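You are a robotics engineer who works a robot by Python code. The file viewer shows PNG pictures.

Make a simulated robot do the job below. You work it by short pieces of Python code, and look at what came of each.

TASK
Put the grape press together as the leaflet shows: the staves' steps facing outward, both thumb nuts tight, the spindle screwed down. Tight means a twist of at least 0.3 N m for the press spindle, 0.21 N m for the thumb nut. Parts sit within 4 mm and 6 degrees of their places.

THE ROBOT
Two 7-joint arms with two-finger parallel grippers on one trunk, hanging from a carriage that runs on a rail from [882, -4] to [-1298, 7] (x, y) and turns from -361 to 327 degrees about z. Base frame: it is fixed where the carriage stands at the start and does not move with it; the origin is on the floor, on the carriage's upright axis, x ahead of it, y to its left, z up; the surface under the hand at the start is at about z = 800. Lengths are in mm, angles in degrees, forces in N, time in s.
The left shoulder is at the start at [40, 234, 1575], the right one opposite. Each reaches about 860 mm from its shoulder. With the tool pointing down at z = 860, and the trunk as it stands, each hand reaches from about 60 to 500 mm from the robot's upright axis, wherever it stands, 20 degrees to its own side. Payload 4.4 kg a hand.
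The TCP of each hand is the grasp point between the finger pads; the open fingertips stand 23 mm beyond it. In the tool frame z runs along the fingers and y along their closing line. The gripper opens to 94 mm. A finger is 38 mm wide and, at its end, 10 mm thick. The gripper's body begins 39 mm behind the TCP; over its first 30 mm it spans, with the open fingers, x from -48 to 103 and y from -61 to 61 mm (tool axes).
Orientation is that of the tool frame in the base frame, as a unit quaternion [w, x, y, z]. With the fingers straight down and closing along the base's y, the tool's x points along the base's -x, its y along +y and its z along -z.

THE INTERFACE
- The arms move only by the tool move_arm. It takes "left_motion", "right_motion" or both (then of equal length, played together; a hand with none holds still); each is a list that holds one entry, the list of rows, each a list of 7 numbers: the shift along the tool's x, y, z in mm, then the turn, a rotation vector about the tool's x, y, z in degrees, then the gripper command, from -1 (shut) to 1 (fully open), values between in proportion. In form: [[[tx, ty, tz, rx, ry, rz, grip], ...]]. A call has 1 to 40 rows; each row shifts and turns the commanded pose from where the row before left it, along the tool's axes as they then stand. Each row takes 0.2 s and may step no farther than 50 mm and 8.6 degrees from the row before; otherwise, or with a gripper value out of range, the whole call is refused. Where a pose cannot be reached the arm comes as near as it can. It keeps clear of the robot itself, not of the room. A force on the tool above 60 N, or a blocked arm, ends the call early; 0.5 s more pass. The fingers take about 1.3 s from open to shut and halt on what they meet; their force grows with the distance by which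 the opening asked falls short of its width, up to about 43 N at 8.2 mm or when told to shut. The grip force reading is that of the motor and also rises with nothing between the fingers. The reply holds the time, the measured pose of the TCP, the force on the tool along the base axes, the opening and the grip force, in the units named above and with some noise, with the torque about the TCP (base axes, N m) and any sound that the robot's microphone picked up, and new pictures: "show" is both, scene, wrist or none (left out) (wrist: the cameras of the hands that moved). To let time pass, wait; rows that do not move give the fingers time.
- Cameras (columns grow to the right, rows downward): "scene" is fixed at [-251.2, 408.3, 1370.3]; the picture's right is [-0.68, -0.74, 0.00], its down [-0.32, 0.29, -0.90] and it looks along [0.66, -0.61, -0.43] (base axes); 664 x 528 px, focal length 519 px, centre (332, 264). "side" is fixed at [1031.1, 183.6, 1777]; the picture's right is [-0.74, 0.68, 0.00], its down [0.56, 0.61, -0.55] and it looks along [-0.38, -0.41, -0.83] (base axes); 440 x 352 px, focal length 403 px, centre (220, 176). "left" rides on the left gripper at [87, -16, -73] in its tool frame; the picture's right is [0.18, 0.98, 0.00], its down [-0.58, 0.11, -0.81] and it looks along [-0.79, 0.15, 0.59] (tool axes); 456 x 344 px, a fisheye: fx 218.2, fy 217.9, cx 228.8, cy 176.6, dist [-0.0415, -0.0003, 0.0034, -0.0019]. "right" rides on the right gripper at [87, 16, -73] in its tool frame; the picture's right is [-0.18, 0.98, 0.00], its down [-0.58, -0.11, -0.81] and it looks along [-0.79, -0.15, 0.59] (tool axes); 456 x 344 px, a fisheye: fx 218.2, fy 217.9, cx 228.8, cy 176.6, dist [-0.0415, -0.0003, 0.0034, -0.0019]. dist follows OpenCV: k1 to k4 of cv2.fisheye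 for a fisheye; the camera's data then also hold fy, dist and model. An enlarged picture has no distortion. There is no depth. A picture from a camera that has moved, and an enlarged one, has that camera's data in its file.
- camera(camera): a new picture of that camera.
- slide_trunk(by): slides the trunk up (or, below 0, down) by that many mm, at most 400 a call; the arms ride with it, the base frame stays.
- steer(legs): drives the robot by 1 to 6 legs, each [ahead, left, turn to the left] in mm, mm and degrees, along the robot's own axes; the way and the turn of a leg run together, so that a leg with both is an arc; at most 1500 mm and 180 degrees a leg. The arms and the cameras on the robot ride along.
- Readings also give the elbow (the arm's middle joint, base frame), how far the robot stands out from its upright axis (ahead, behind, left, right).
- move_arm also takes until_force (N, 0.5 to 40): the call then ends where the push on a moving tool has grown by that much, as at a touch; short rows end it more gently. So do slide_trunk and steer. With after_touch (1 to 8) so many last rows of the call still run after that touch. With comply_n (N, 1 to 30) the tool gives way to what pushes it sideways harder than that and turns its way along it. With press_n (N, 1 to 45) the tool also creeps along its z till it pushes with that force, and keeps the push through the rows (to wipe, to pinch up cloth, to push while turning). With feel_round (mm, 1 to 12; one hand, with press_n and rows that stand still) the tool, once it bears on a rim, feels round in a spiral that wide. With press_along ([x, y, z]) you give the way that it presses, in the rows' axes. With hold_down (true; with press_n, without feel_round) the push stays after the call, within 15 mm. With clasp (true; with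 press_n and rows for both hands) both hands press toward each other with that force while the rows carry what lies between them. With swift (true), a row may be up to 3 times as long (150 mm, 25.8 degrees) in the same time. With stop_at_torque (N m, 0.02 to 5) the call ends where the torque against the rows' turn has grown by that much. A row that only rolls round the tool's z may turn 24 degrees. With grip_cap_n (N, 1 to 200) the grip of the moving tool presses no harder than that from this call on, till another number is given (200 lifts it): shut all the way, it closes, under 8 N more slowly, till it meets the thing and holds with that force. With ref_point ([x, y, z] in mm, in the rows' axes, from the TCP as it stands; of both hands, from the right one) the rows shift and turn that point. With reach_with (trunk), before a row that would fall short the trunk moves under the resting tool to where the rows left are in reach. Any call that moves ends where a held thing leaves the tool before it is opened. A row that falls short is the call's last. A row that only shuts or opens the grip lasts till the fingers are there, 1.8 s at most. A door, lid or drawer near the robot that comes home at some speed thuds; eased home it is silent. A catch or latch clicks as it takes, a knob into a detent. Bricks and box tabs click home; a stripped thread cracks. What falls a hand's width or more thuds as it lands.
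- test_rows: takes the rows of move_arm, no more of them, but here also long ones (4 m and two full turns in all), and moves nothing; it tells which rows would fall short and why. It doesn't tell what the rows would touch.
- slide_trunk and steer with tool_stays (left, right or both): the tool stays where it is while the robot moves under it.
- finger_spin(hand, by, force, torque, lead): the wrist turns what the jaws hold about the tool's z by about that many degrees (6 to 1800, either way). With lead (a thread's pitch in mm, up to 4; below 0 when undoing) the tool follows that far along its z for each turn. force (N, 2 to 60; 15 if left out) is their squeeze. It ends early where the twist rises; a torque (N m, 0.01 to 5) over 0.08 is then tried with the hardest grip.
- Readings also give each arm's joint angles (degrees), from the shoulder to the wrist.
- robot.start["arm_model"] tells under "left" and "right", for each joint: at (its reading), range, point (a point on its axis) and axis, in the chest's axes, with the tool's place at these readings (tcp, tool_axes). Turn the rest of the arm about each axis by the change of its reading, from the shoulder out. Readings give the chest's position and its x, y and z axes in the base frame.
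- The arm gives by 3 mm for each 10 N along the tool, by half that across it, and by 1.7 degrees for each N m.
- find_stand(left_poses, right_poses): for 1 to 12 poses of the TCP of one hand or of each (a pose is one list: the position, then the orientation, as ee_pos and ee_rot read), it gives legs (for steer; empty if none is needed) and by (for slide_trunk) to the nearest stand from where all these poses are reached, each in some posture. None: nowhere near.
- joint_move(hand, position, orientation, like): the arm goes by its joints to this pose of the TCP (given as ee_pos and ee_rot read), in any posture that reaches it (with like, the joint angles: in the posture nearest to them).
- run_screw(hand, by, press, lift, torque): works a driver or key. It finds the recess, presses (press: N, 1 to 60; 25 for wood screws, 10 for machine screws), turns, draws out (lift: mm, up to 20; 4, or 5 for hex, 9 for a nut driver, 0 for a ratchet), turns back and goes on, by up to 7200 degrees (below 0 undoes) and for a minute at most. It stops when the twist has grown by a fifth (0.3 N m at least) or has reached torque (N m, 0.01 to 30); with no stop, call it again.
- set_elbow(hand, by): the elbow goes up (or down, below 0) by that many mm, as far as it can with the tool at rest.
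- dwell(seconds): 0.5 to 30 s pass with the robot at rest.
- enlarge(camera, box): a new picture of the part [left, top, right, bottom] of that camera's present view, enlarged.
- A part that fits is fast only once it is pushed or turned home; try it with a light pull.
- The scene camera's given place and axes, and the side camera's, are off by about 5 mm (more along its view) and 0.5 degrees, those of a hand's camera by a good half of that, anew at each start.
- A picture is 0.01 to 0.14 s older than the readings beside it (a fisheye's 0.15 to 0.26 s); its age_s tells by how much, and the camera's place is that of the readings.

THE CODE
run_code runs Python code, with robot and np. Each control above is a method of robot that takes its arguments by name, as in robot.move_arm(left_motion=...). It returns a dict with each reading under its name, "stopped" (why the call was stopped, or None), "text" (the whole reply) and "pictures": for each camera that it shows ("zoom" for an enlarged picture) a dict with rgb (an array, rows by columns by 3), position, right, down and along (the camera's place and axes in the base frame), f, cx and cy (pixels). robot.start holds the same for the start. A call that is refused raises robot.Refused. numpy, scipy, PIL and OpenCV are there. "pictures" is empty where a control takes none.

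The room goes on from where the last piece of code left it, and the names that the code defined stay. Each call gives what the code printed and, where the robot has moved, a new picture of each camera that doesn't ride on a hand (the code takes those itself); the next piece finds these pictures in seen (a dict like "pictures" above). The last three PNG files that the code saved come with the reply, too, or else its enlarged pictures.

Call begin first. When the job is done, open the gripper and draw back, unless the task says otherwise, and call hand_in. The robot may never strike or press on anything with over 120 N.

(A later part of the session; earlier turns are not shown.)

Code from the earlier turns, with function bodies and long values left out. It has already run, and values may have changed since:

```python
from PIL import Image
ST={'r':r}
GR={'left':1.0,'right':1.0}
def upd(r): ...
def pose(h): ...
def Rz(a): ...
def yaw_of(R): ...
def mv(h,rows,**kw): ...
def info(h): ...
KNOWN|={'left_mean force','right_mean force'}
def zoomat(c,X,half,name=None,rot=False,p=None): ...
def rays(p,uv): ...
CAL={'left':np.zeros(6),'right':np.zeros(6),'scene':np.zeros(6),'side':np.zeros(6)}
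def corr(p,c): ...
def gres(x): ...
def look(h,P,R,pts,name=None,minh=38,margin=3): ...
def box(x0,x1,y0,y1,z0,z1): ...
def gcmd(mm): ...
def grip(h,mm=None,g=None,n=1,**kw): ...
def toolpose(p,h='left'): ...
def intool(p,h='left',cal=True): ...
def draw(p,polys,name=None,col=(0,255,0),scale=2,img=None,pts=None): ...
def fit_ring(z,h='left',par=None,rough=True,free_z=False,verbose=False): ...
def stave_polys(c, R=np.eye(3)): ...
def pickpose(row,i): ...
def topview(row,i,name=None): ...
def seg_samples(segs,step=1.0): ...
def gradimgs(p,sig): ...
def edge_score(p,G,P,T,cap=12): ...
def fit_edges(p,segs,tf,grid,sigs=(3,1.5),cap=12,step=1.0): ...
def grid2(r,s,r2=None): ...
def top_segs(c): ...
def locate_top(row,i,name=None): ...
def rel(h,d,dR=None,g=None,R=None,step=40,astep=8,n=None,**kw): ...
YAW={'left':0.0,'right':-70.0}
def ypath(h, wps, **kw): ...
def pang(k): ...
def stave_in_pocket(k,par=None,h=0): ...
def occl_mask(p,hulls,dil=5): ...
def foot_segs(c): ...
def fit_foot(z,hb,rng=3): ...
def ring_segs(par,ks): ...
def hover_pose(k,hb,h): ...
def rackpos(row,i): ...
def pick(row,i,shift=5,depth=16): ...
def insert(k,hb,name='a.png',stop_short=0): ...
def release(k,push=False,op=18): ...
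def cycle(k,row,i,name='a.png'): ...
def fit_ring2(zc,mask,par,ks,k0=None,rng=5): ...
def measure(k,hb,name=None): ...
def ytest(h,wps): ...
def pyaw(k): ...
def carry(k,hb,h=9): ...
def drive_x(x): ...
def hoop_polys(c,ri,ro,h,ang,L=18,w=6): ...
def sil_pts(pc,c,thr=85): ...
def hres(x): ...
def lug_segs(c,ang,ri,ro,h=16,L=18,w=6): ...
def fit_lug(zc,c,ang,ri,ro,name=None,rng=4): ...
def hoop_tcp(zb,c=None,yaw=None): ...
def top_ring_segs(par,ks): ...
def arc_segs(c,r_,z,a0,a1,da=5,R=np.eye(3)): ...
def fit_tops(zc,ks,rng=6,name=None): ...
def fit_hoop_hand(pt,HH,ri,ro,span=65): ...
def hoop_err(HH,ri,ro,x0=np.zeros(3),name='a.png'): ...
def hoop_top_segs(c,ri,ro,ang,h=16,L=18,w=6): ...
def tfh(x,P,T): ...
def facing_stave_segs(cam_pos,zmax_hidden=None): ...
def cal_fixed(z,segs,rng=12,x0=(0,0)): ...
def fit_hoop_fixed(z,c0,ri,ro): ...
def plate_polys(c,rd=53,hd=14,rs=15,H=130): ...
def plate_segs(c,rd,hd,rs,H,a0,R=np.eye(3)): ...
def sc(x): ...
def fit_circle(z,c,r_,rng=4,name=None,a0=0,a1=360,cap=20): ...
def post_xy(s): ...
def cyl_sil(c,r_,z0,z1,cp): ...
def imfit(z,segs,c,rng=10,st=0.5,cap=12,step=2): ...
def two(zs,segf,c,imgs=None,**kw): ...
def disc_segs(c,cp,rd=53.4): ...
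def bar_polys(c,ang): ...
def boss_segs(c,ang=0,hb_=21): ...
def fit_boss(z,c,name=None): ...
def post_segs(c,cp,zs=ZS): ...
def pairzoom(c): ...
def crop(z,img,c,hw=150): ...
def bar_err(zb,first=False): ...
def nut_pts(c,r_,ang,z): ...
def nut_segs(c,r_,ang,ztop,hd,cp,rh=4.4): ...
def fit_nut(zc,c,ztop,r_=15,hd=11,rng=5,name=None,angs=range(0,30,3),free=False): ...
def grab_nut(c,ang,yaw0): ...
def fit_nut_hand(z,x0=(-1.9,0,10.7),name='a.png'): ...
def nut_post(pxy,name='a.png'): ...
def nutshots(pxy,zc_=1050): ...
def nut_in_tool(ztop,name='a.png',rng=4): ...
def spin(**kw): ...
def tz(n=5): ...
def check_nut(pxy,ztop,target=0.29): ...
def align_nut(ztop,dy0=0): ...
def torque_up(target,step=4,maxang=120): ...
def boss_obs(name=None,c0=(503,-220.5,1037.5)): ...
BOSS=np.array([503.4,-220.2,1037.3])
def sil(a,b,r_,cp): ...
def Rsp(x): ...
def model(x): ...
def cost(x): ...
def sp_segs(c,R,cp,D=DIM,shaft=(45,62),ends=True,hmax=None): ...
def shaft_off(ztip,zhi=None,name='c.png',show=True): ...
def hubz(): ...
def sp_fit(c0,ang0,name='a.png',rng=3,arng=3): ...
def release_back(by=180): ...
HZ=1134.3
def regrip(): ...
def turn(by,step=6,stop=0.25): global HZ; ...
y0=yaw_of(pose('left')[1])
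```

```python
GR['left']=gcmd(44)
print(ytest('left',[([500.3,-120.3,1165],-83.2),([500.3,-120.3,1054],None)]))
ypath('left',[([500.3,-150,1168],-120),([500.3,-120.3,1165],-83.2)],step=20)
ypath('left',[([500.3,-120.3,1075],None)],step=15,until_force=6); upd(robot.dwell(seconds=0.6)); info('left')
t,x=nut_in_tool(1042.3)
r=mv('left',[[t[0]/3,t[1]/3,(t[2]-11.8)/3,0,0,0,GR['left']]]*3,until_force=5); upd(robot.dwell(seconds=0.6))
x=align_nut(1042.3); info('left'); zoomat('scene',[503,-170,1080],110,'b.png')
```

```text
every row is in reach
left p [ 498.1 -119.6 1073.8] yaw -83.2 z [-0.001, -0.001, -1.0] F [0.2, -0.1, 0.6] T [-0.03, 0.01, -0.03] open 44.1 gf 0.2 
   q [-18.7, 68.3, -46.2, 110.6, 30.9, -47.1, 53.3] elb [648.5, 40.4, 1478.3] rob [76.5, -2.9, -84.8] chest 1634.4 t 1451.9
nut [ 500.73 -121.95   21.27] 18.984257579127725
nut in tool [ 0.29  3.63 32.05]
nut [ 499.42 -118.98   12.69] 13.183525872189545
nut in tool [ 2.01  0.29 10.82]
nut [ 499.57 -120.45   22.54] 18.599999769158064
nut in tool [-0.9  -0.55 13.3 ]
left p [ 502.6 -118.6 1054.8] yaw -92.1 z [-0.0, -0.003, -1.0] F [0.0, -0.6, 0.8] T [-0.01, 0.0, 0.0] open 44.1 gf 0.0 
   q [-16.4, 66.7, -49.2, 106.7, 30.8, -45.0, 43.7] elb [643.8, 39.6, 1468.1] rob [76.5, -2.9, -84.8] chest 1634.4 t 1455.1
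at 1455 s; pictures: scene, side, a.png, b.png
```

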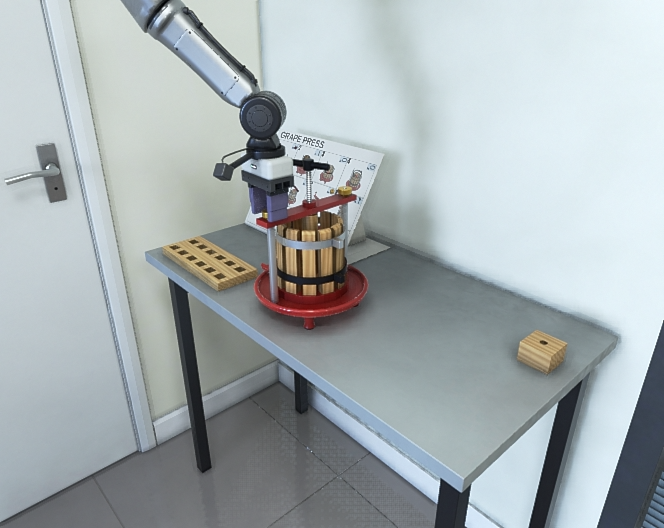

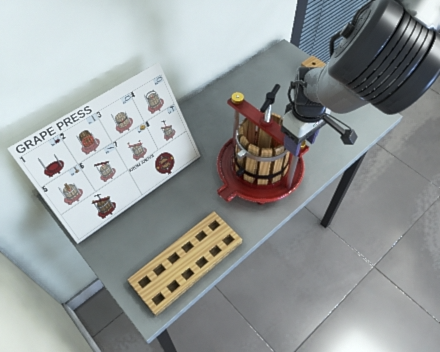

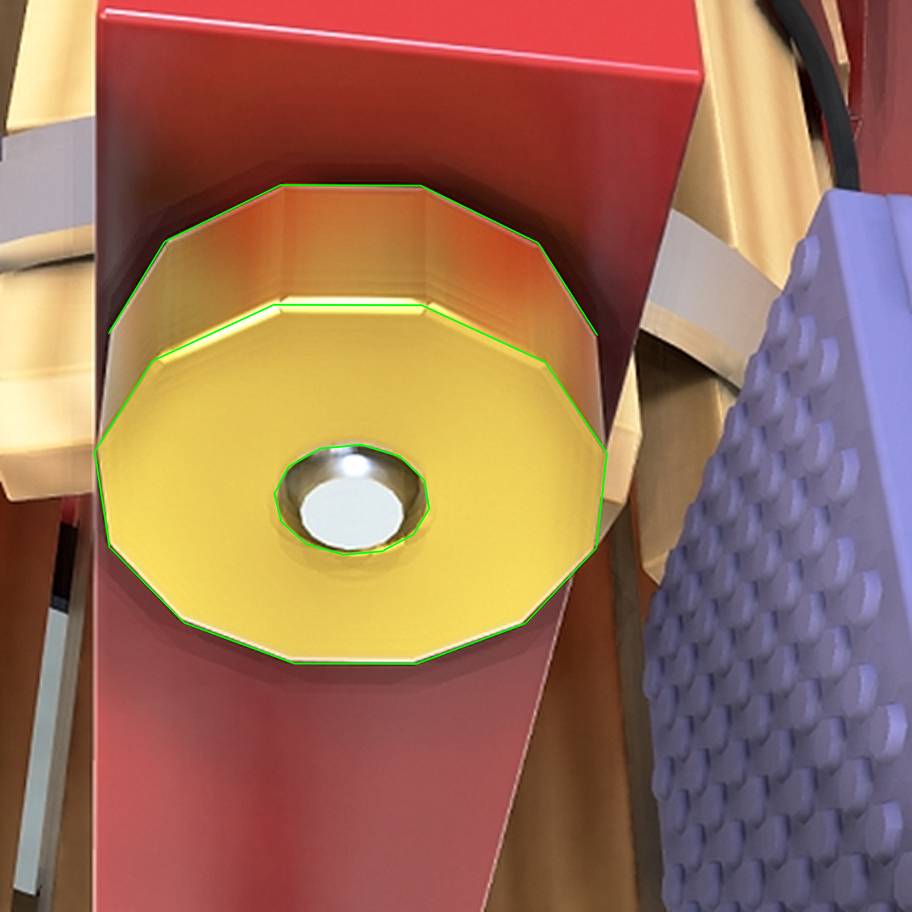

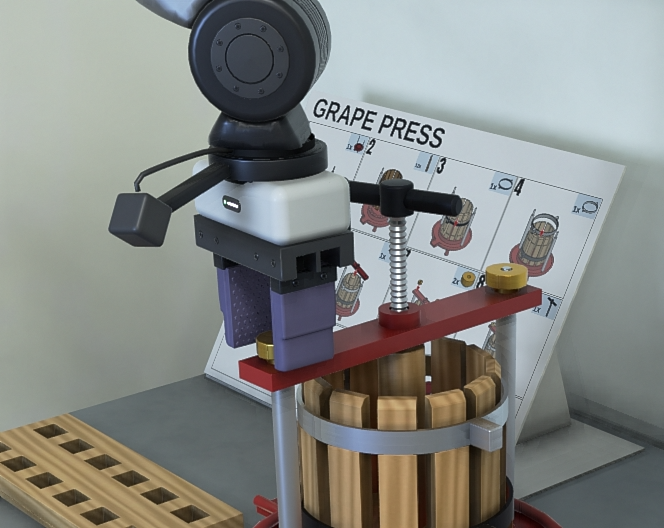

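```python
rel('left',pose('left')[1]@np.array([-0.6,-0.4,1.0]),Rz(9.0)); upd(robot.dwell(seconds=0.6)); YAW['left']=-83.1
t,x=nut_in_tool(1042.3); info('left')
if np.hypot(*t[:2])>0.7 and np.hypot(*t[:2])<3: mv('left',[[t[0]*.7,t[1]*.8,0,0,0,0,GR['left']]]); upd(robot.dwell(seconds=0.5))
grip('left',g=-1); print(tz(4),ST['r']['left_opening']); t,x=nut_in_tool(1042.3)
def slow(n,step=0.33,target=0.33):
    y0=yaw_of(pose('left')[1])
    for k in range(n):
        r=mv('left',[[0,0,0,0,0,step,-1]]); T=r['left_wrist_torque'][2]; ex='\n'.join(l for l in r['text'].split('\n') if l.split(':')[0] not in KNOWN)
        seq=[upd(robot.dwell(seconds=0.5))['left_wrist_torque'][2] for i in range(4)]
        print('cmd %.2f meas %.2f'%((k+1)*step,y0-yaw_of(pose('left')[1])),T,seq,'mean %.3f'%np.mean(seq[1:]),ST['r']['left_mean force'],ex)
        if np.mean(seq[1:])>=target or ex: break
slow(10); t,x=nut_in_tool(1042.3,name='b.png')
```

```text
nut [ 499.99 -120.54   21.98] 18.045393025811126
nut in tool [ 0.26  0.65 11.29]
left p [ 500.3 -120.4 1053.6] yaw -83.5 z [-0.003, -0.003, -1.0] F [-0.4, 0.2, -0.4] T [-0.01, 0.01, -0.03] open 44.1 gf 0.1 
   q [-18.0, 65.7, -46.8, 106.5, 31.0, -45.6, 50.9] elb [640.5, 45.9, 1462.2] rob [76.5, -2.9, -84.8] chest 1634.4 t 1456.5
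(array([-0.01, -0.01, -0.04]), array([ 0.14, -0.29,  0.25])) 27.6
nut [ 498.86 -121.07   20.84] 16.965389047004766
nut in tool [-0.63 -0.17 11.59]
cmd 0.33 meas -0.00 -0.05 [-0.05, -0.05, -0.05, -0.04] mean -0.047 [-2.09, -2.14, -0.07] 
cmd 0.66 meas 0.49 -0.02 [-0.04, -0.09, -0.06, -0.02] mean -0.057 [-2.06, -1.26, 0.4] 
cmd 0.99 meas 0.49 -0.04 [-0.08, -0.05, -0.07, -0.05] mean -0.057 [-2.18, -1.72, 0.2] 
cmd 1.32 meas 1.22 -0.11 [-0.12, -0.1, -0.14, -0.14] mean -0.127 [0.02, 0.07, -0.56] 
cmd 1.65 meas 1.30 -0.12 [-0.1, -0.12, -0.14, -0.11] mean -0.123 [-0.13, 0.0, -0.09] 
cmd 1.98 meas 1.54 -0.16 [-0.09, -0.05, -0.07, -0.06] mean -0.060 [-0.36, 0.59, 2.82] 
cmd 2.31 meas 2.03 0.05 [0.05, -0.05, -0.07, -0.04] mean -0.053 [-0.05, 0.39, 0.1] 
cmd 2.64 meas 2.03 -0.03 [-0.05, -0.06, -0.03, -0.02] mean -0.037 [0.12, 0.12, 0.37] 
cmd 2.97 meas 2.60 0.13 [0.13, 0.02, 0.05, 0.03] mean 0.033 [0.24, -0.27, -0.55] 
cmd 3.30 meas 2.60 0.06 [0.03, 0.03, -0.01, -0.04] mean -0.007 [-0.14, 0.03, 0.07] 
nut [ 500.85 -119.17   24.26] 16.78773297329726
nut in tool [-0.83 -0.16 11.64]
at 1484 s; pictures: scene, side, a.png, b.png
```

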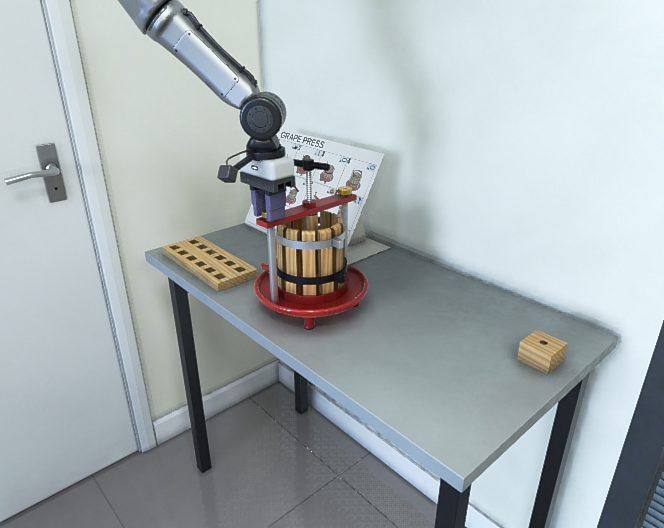

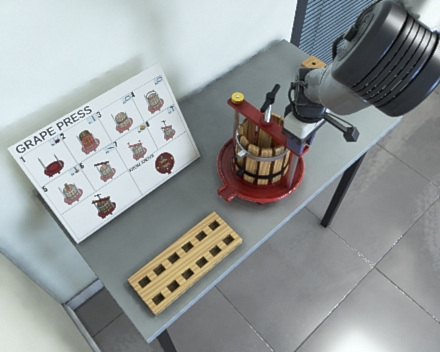

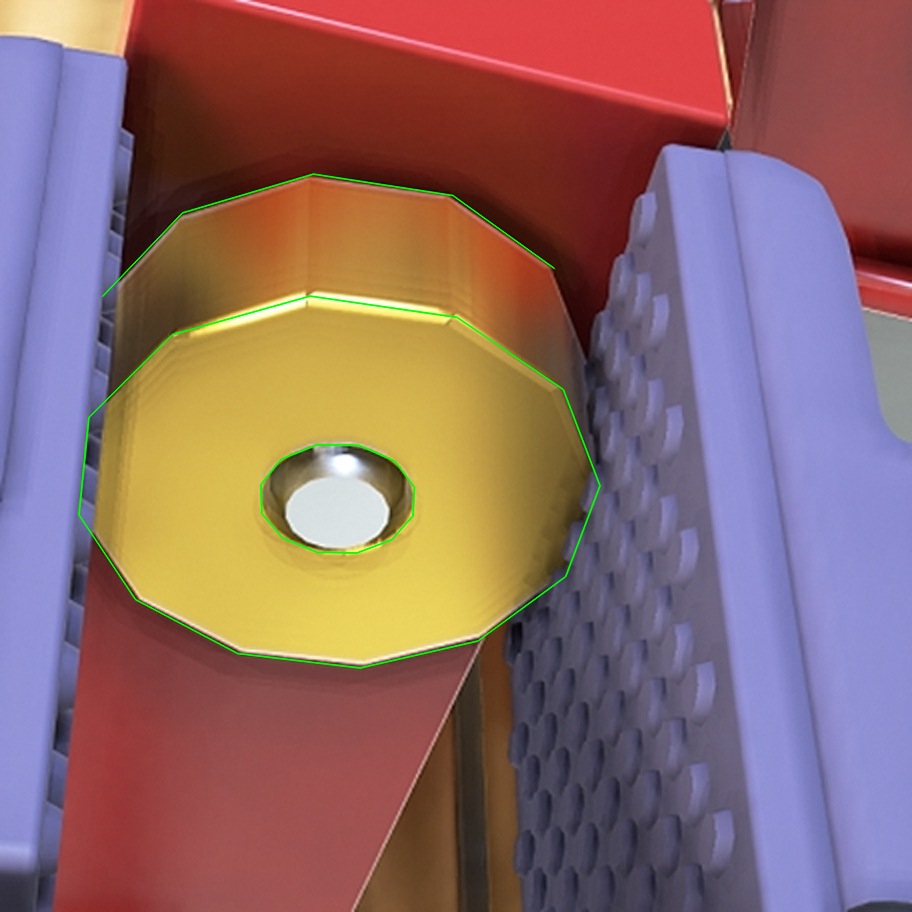

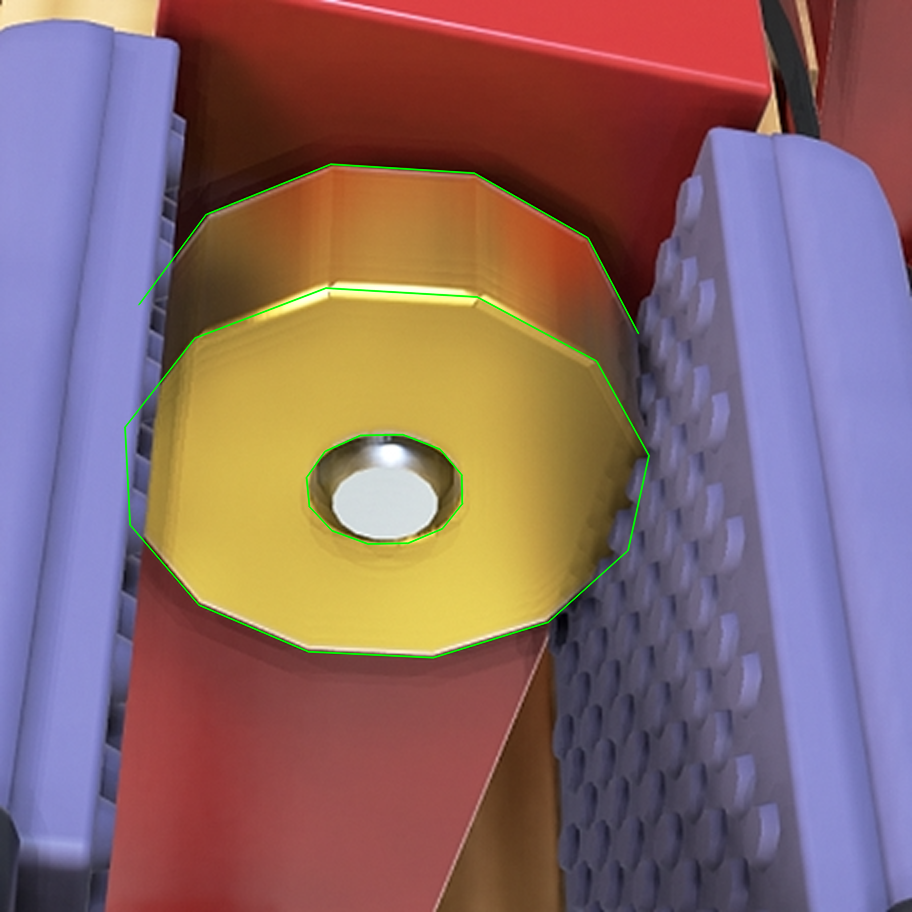

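```python
for k in range(2):
    y0=yaw_of(pose('left')[1])
    r=mv('left',[[0,0,0,0,0,2.5,-1]]*2); T=r['left_wrist_torque']; ex='\n'.join(l for l in r['text'].split('\n') if l.split(':')[0] not in KNOWN)
    print(T,'%.1f'%(y0-yaw_of(pose('left')[1])),r['left_opening'],ex)
    if T[2]>0.42 or ex: break
grip('left',44); upd(robot.dwell(seconds=0.5))
for k in range(2): t,x=nut_in_tool(1042.3,name='b.png')
info('left')
```

```text
[0.03, -0.03, 0.37] 4.4 27.0 
[0.02, 0.01, 0.46] 5.0 27.0 
nut [ 500.09 -120.53   15.61] 17.03888549799024
nut in tool [-0.29 -0.51 11.34]
nut [ 500.08 -120.53   15.67] 16.869099027797304
nut in tool [-0.28 -0.51 11.34]
left p [ 502.6 -119.3 1053.3] yaw -96.8 z [-0.001, -0.001, -1.0] F [0.8, 0.5, 0.0] T [0.01, 0.03, 0.03] open 43.7 gf 0.0 
   q [-15.6, 66.8, -50.3, 106.4, 30.6, -44.6, 39.5] elb [644.3, 41.0, 1463.7] rob [76.5, -2.9, -84.8] chest 1634.4 t 1487.1
at 1487 s; pictures: scene, side, b.png
```

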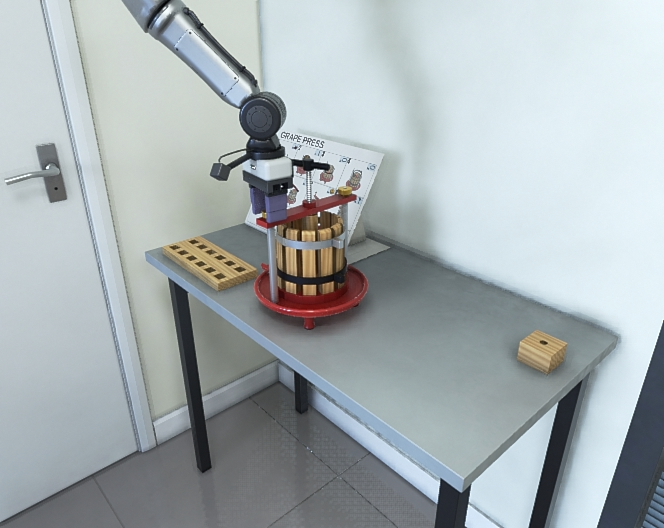

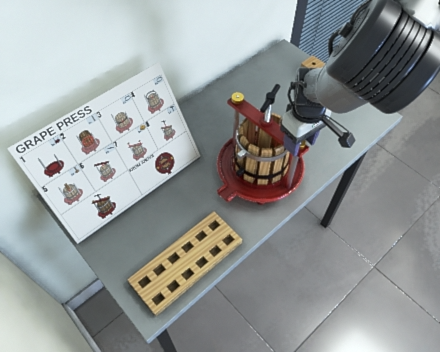

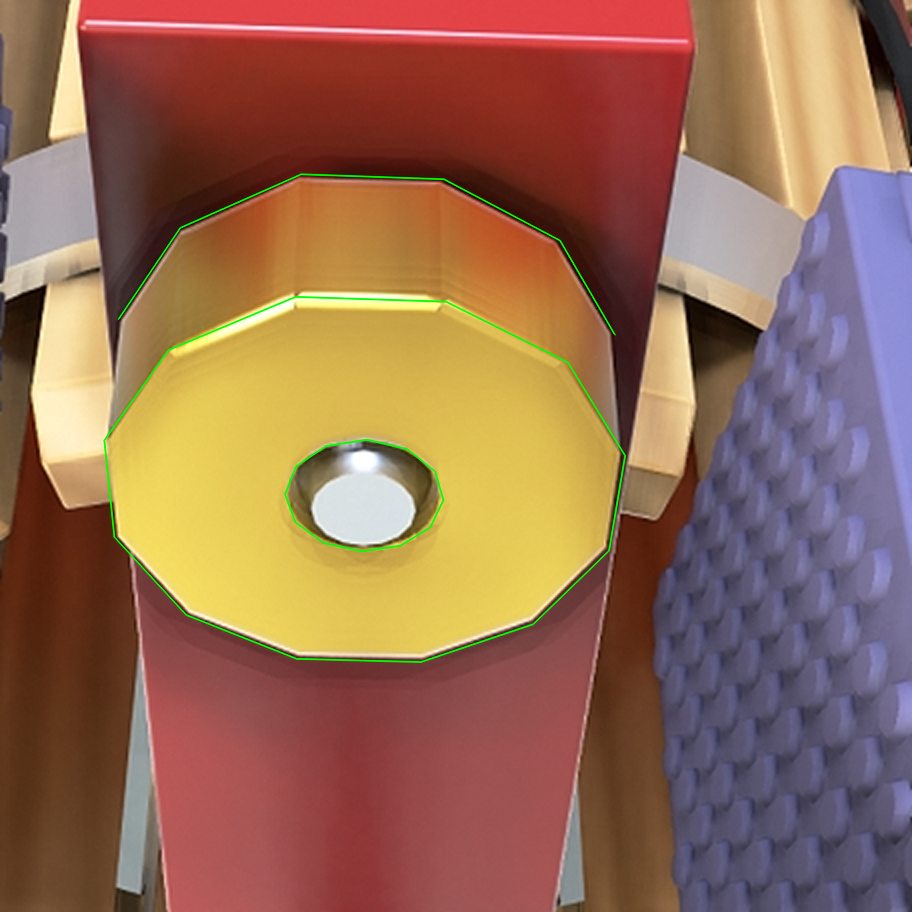

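```python
YAW['left']=-96.8
ypath('left',[([500.5,-119,1165],None)],step=15)
ypath('left',[([470,-150,1215],-150),([470,-220,1230],-180)],step=25); upd(robot.dwell(seconds=0.6)); info('left')
z=zoomat('left',[503,-220,1000],140,'a.png')
z=robot.enlarge(camera='side',box=[70,140,200,244])['pictures']['zoom']; draw(z,[],'b.png',scale=3)
z=robot.enlarge(camera='side',box=[195,75,345,195+10])['pictures']['zoom']; draw(z,[],'c.png',scale=3)
```

```text
left p [ 467.9 -219.5 1226.3] yaw -179.8 z [-0.002, 0.004, -1.0] F [0.1, -0.3, 0.5] T [0.01, 0.0, 0.0] open 43.7 gf 0.1 
   q [1.8, 77.4, -46.4, 130.3, 48.9, -67.6, -40.8] elb [673.4, -10.1, 1531.9] rob [76.5, -2.9, -84.8] chest 1634.4 t 1492.4
at 1492 s; pictures: scene, side, a.png, b.png, c.png
```

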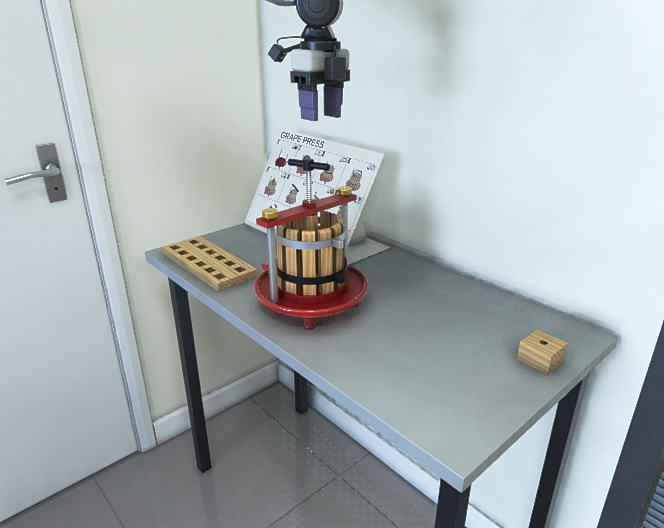

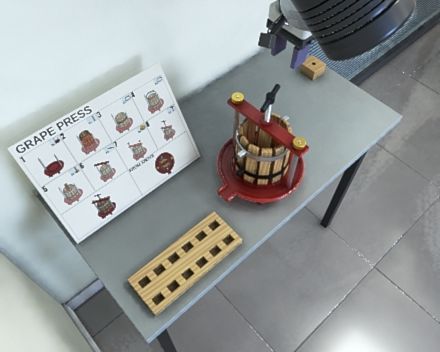

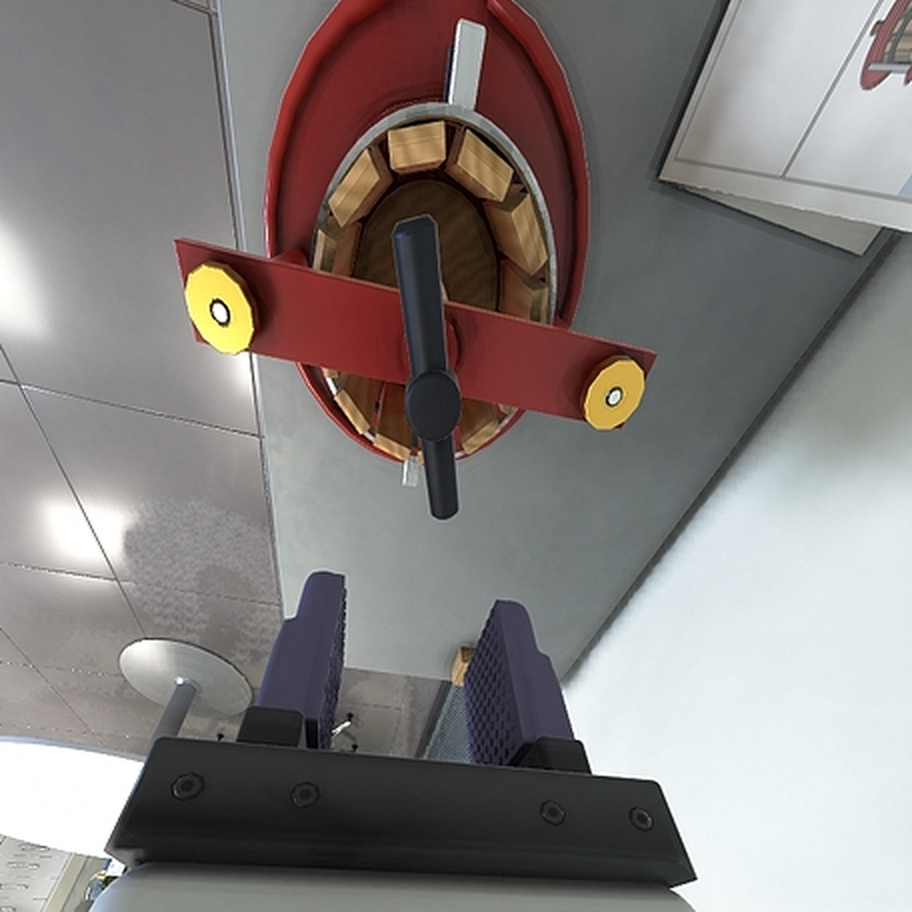

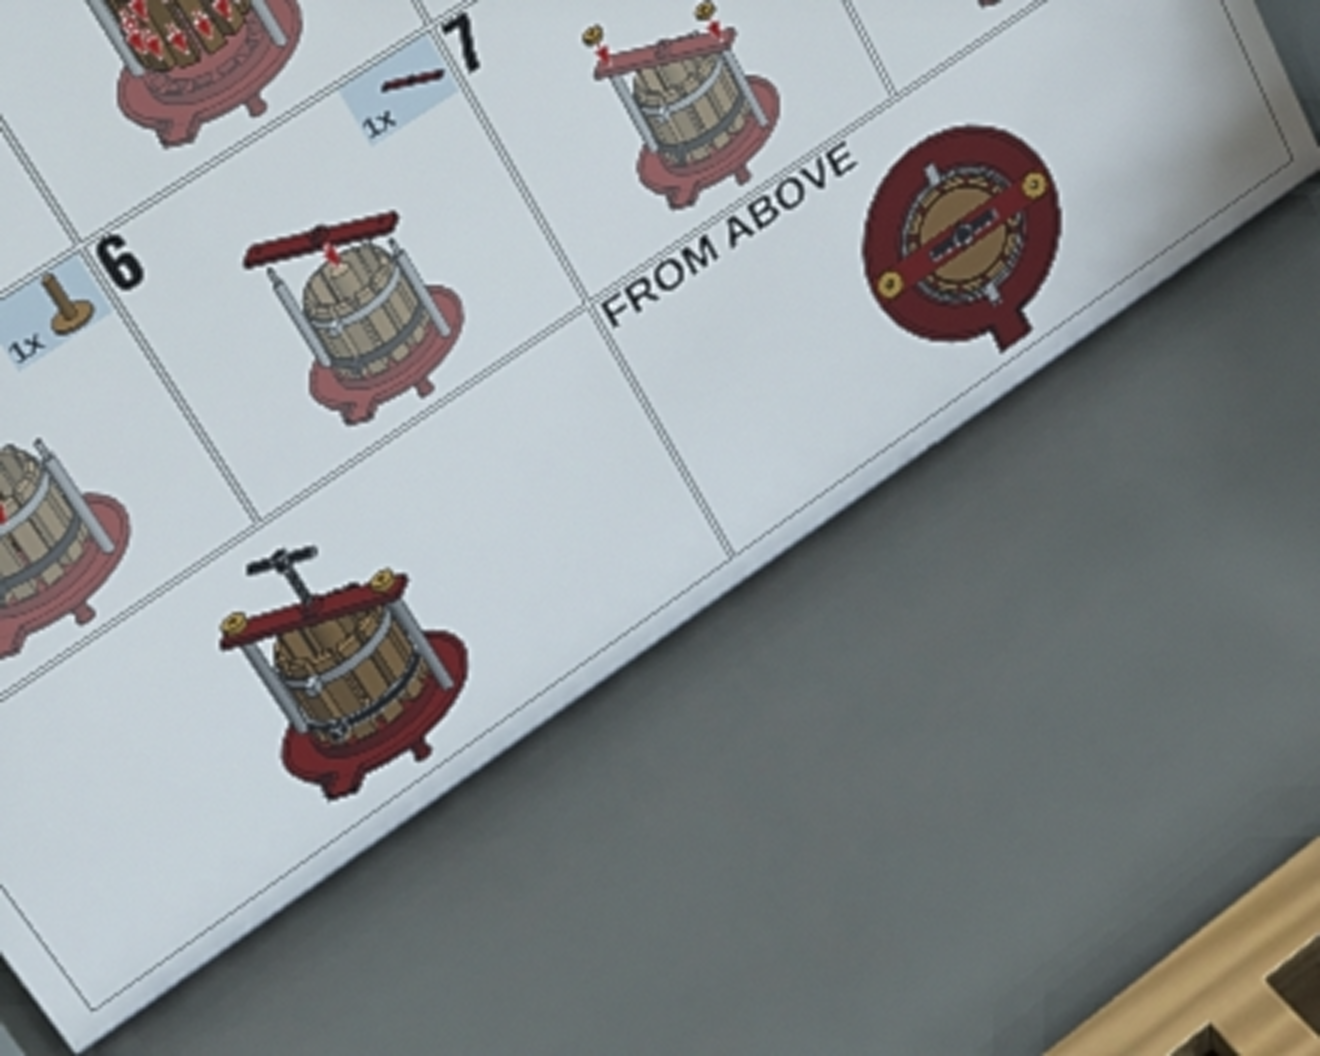

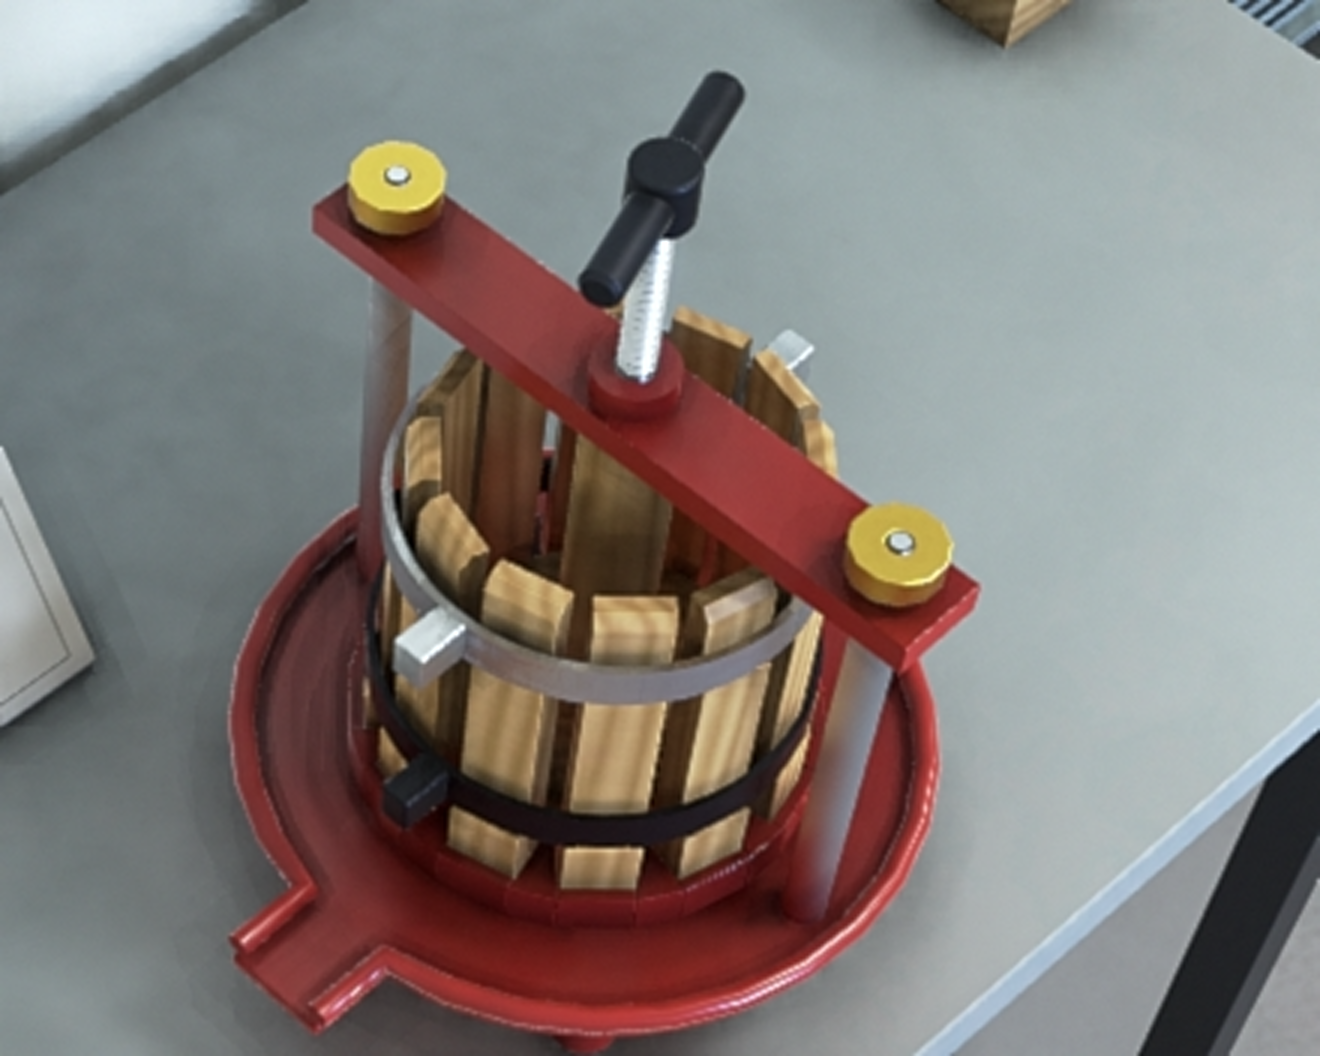

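```python
YAW['left']=-180
ypath('left',[([330,-230,1200],-150),([200,-250,1180],-110)],step=30); upd(robot.dwell(seconds=1.0)); info('left')
zs=[corr(zoomat('scene',[503,-220,1010],50),CAL['scene']),corr(zoomat('side',[503,-220,1000],40),CAL['side'])]; A=[];b=[];ims=[]
for z,(za,zb_) in zip(zs,((988,1004),(950,992))):
    cp=z['position']; v=cp[:2]-BOSS[:2]; az=np.degrees(np.arctan2(v[1],v[0])); v/=np.linalg.norm(v); n=np.r_[-v[1],v[0],0]
    segs=arc_segs(BOSS,13.65,0,az-140,az+140,10)+cyl_sil(BOSS,13.65,1029,1036,cp)
    x,s=fit_edges(z,segs,lambda x,P,T:(P+[x[0],x[1],0],T),grid2(6,0.5),sigs=(2,1.2),cap=15); c=BOSS+[x[0],x[1],0]
    sg=cyl_sil(c,15,za,zb_,cp); tf=lambda y,P,T:(P+np.outer(y[0]+y[1]*np.sign((P-c)@n),n),T)
    y,s2=fit_edges(z,sg,tf,[(a,w) for a in np.arange(-4,4.1,.3) for w in np.arange(-1,1.1,.25)],sigs=(1.5,1.2),cap=10); A.append(n[:2]); b.append(y[0]); print(y,s2)
    ims.append(draw(z,[np.array(s_)+[x[0],x[1],0] for s_ in segs]+[tf(y,np.array(s_),None)[0] for s_ in sg],scale=2 if z['rgb'].shape[0]>400 else 3))
print('stem - boss',np.linalg.solve(A,b)); Image.fromarray(np.hstack([i[:,200:1100] for i in ims])).save('a.png')
zoomat('scene',[503,-220,960],170,'b.png'); info('right')
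```

```text
left p [ 202.1 -250.5 1181.4] yaw -110.1 z [0.0, 0.0, -1.0] F [-0.3, -0.3, 0.2] T [0.0, -0.03, 0.0] open 43.7 gf 0.0 
   q [2.0, 23.8, -49.1, 123.5, 17.6, -105.6, 30.8] elb [442.4, -39.2, 1285.5] rob [76.5, -2.9, -84.8] chest 1634.4 t 1496.0
[0.71 1.03] 8.91635098821629
[0.91 1.31] 8.483685429402238
stem - boss [-1.29  0.15]
right p [-385.6 -200.8 1253.9] yaw -110.1 z [0.003, -0.0, -1.0] F [-0.9, 0.0, 0.5] T [0.01, 0.04, 0.0] open 93.9 gf 0.1 
   q [-56.9, 43.6, 33.3, 131.6, 51.3, -83.8, 34.7] elb [-443.6, 113.9, 1471.4] rob [76.5, -2.9, -84.8] chest 1634.4 t 1496.0
at 1496 s; pictures: scene, side, a.png, b.png
```

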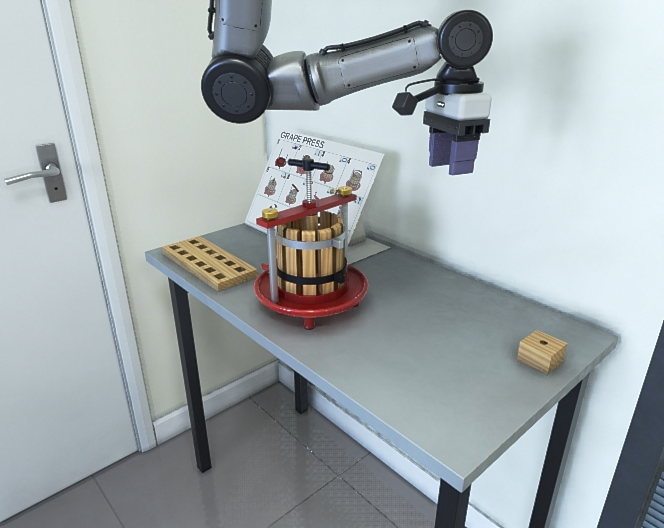

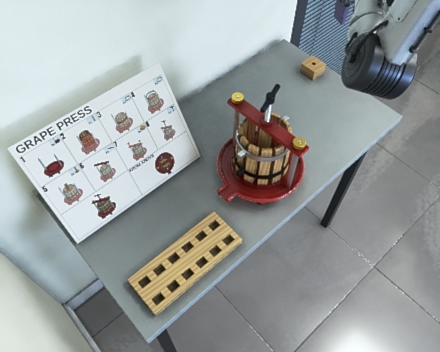

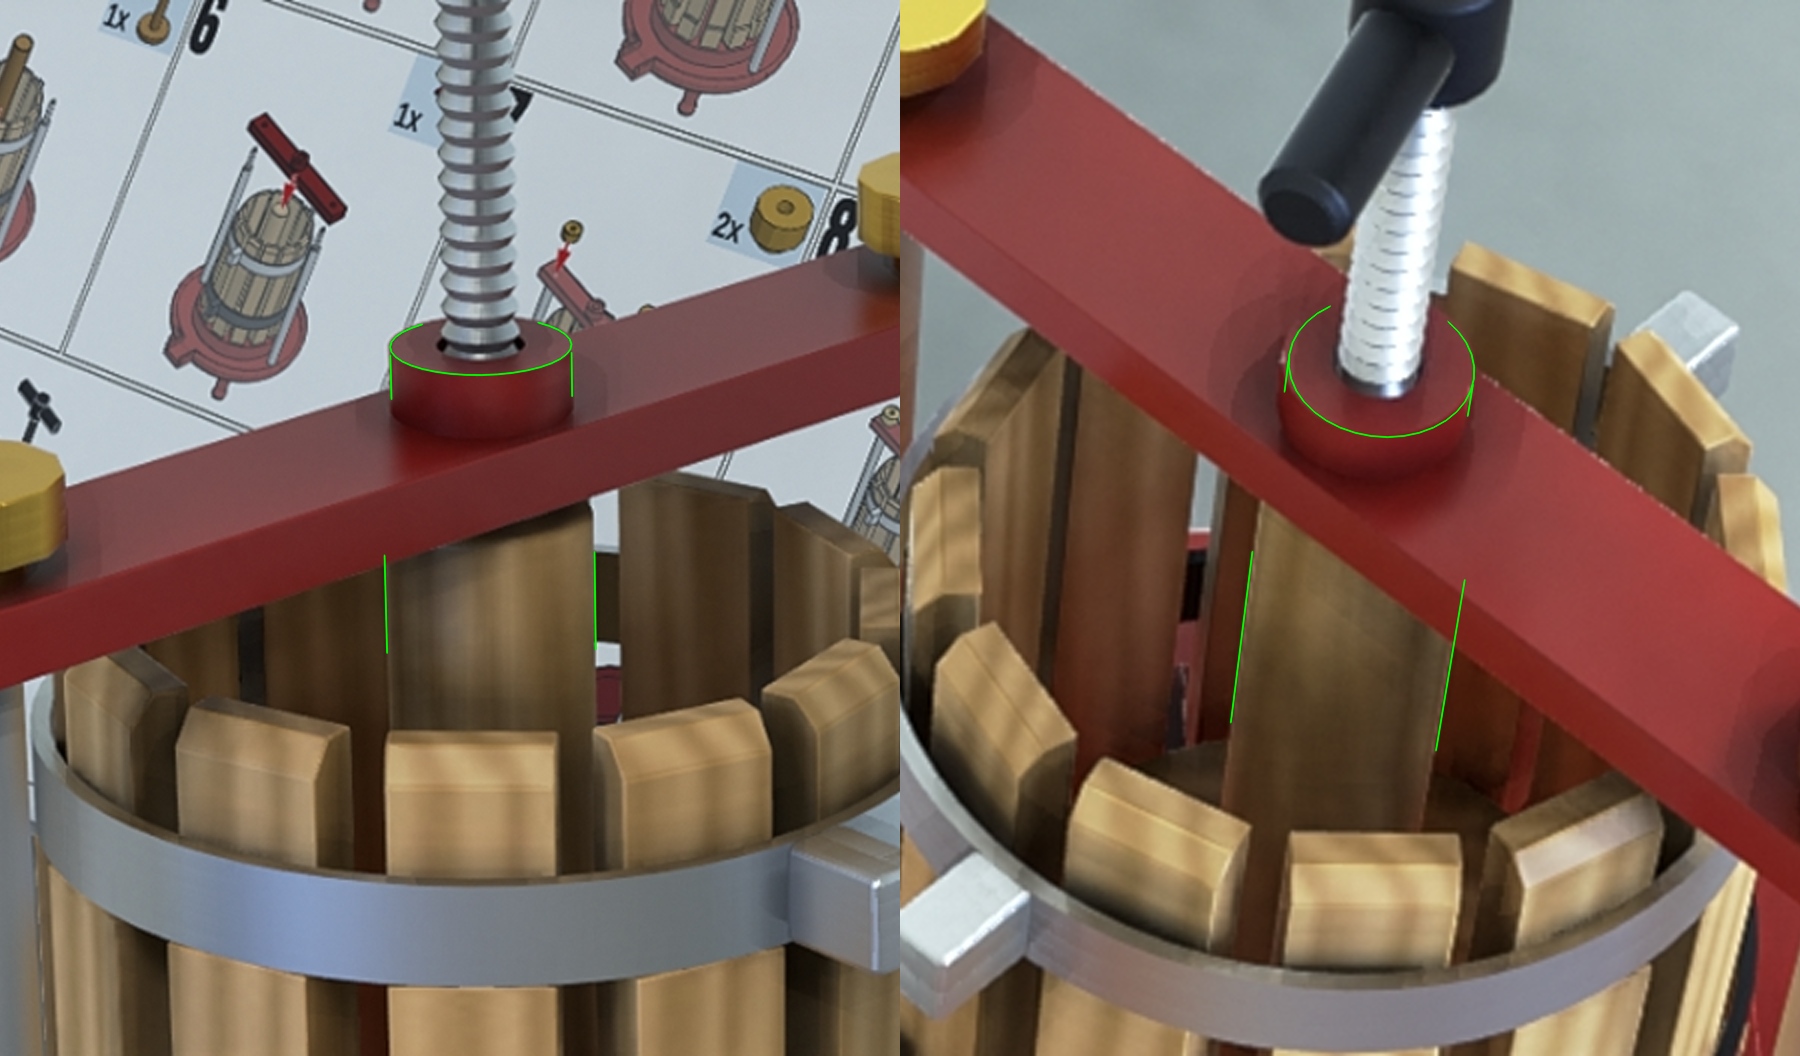

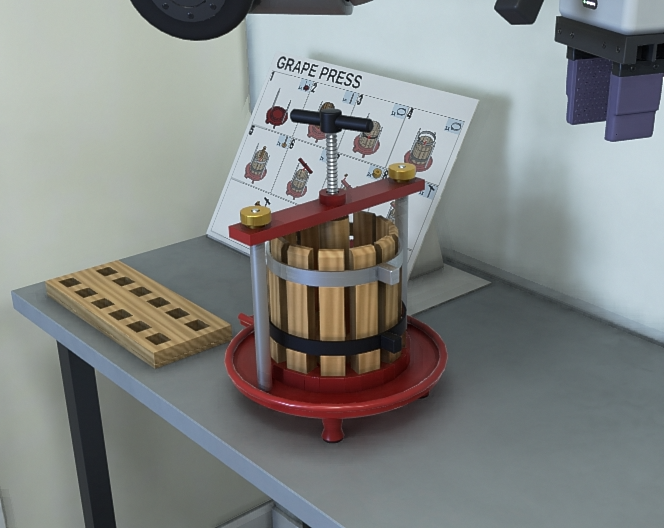

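```python
grip('left',g=1); r=upd(robot.dwell(seconds=2)); info('left'); info('right')
print('\n'.join(l for l in r['text'].split('\n') if l.split(':')[0] not in KNOWN))
```

```text
left p [ 202.2 -250.6 1181.4] yaw -110.1 z [0.0, 0.0, -1.0] F [0.1, -0.5, 0.4] T [-0.01, 0.02, 0.01] open 94.1 gf 0.2 
   q [2.0, 23.8, -49.1, 123.5, 17.6, -105.6, 30.8] elb [442.4, -39.2, 1285.5] rob [76.5, -2.9, -84.8] chest 1634.4 t 1499.1
right p [-385.6 -200.8 1253.9] yaw -110.1 z [0.003, -0.0, -1.0] F [-0.2, -0.6, -0.3] T [0.01, 0.02, 0.03] open 93.9 gf 0.1 
   q [-56.9, 43.6, 33.3, 131.6, 51.3, -83.8, 34.7] elb [-443.6, 113.9, 1471.4] rob [76.5, -2.9, -84.8] chest 1634.4 t 1499.1
at 1499 s; pictures: scene, side
```

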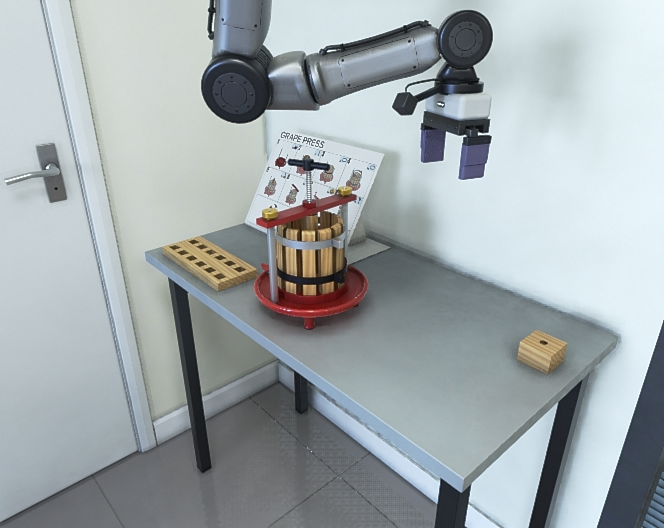

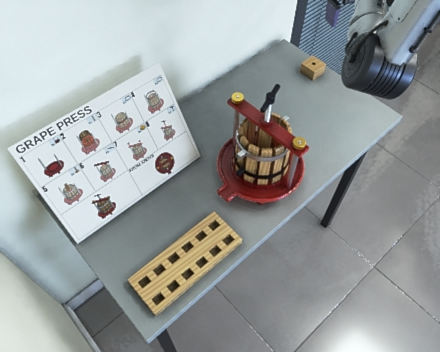

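Request:
hand_in()

```text
Handed in.
```

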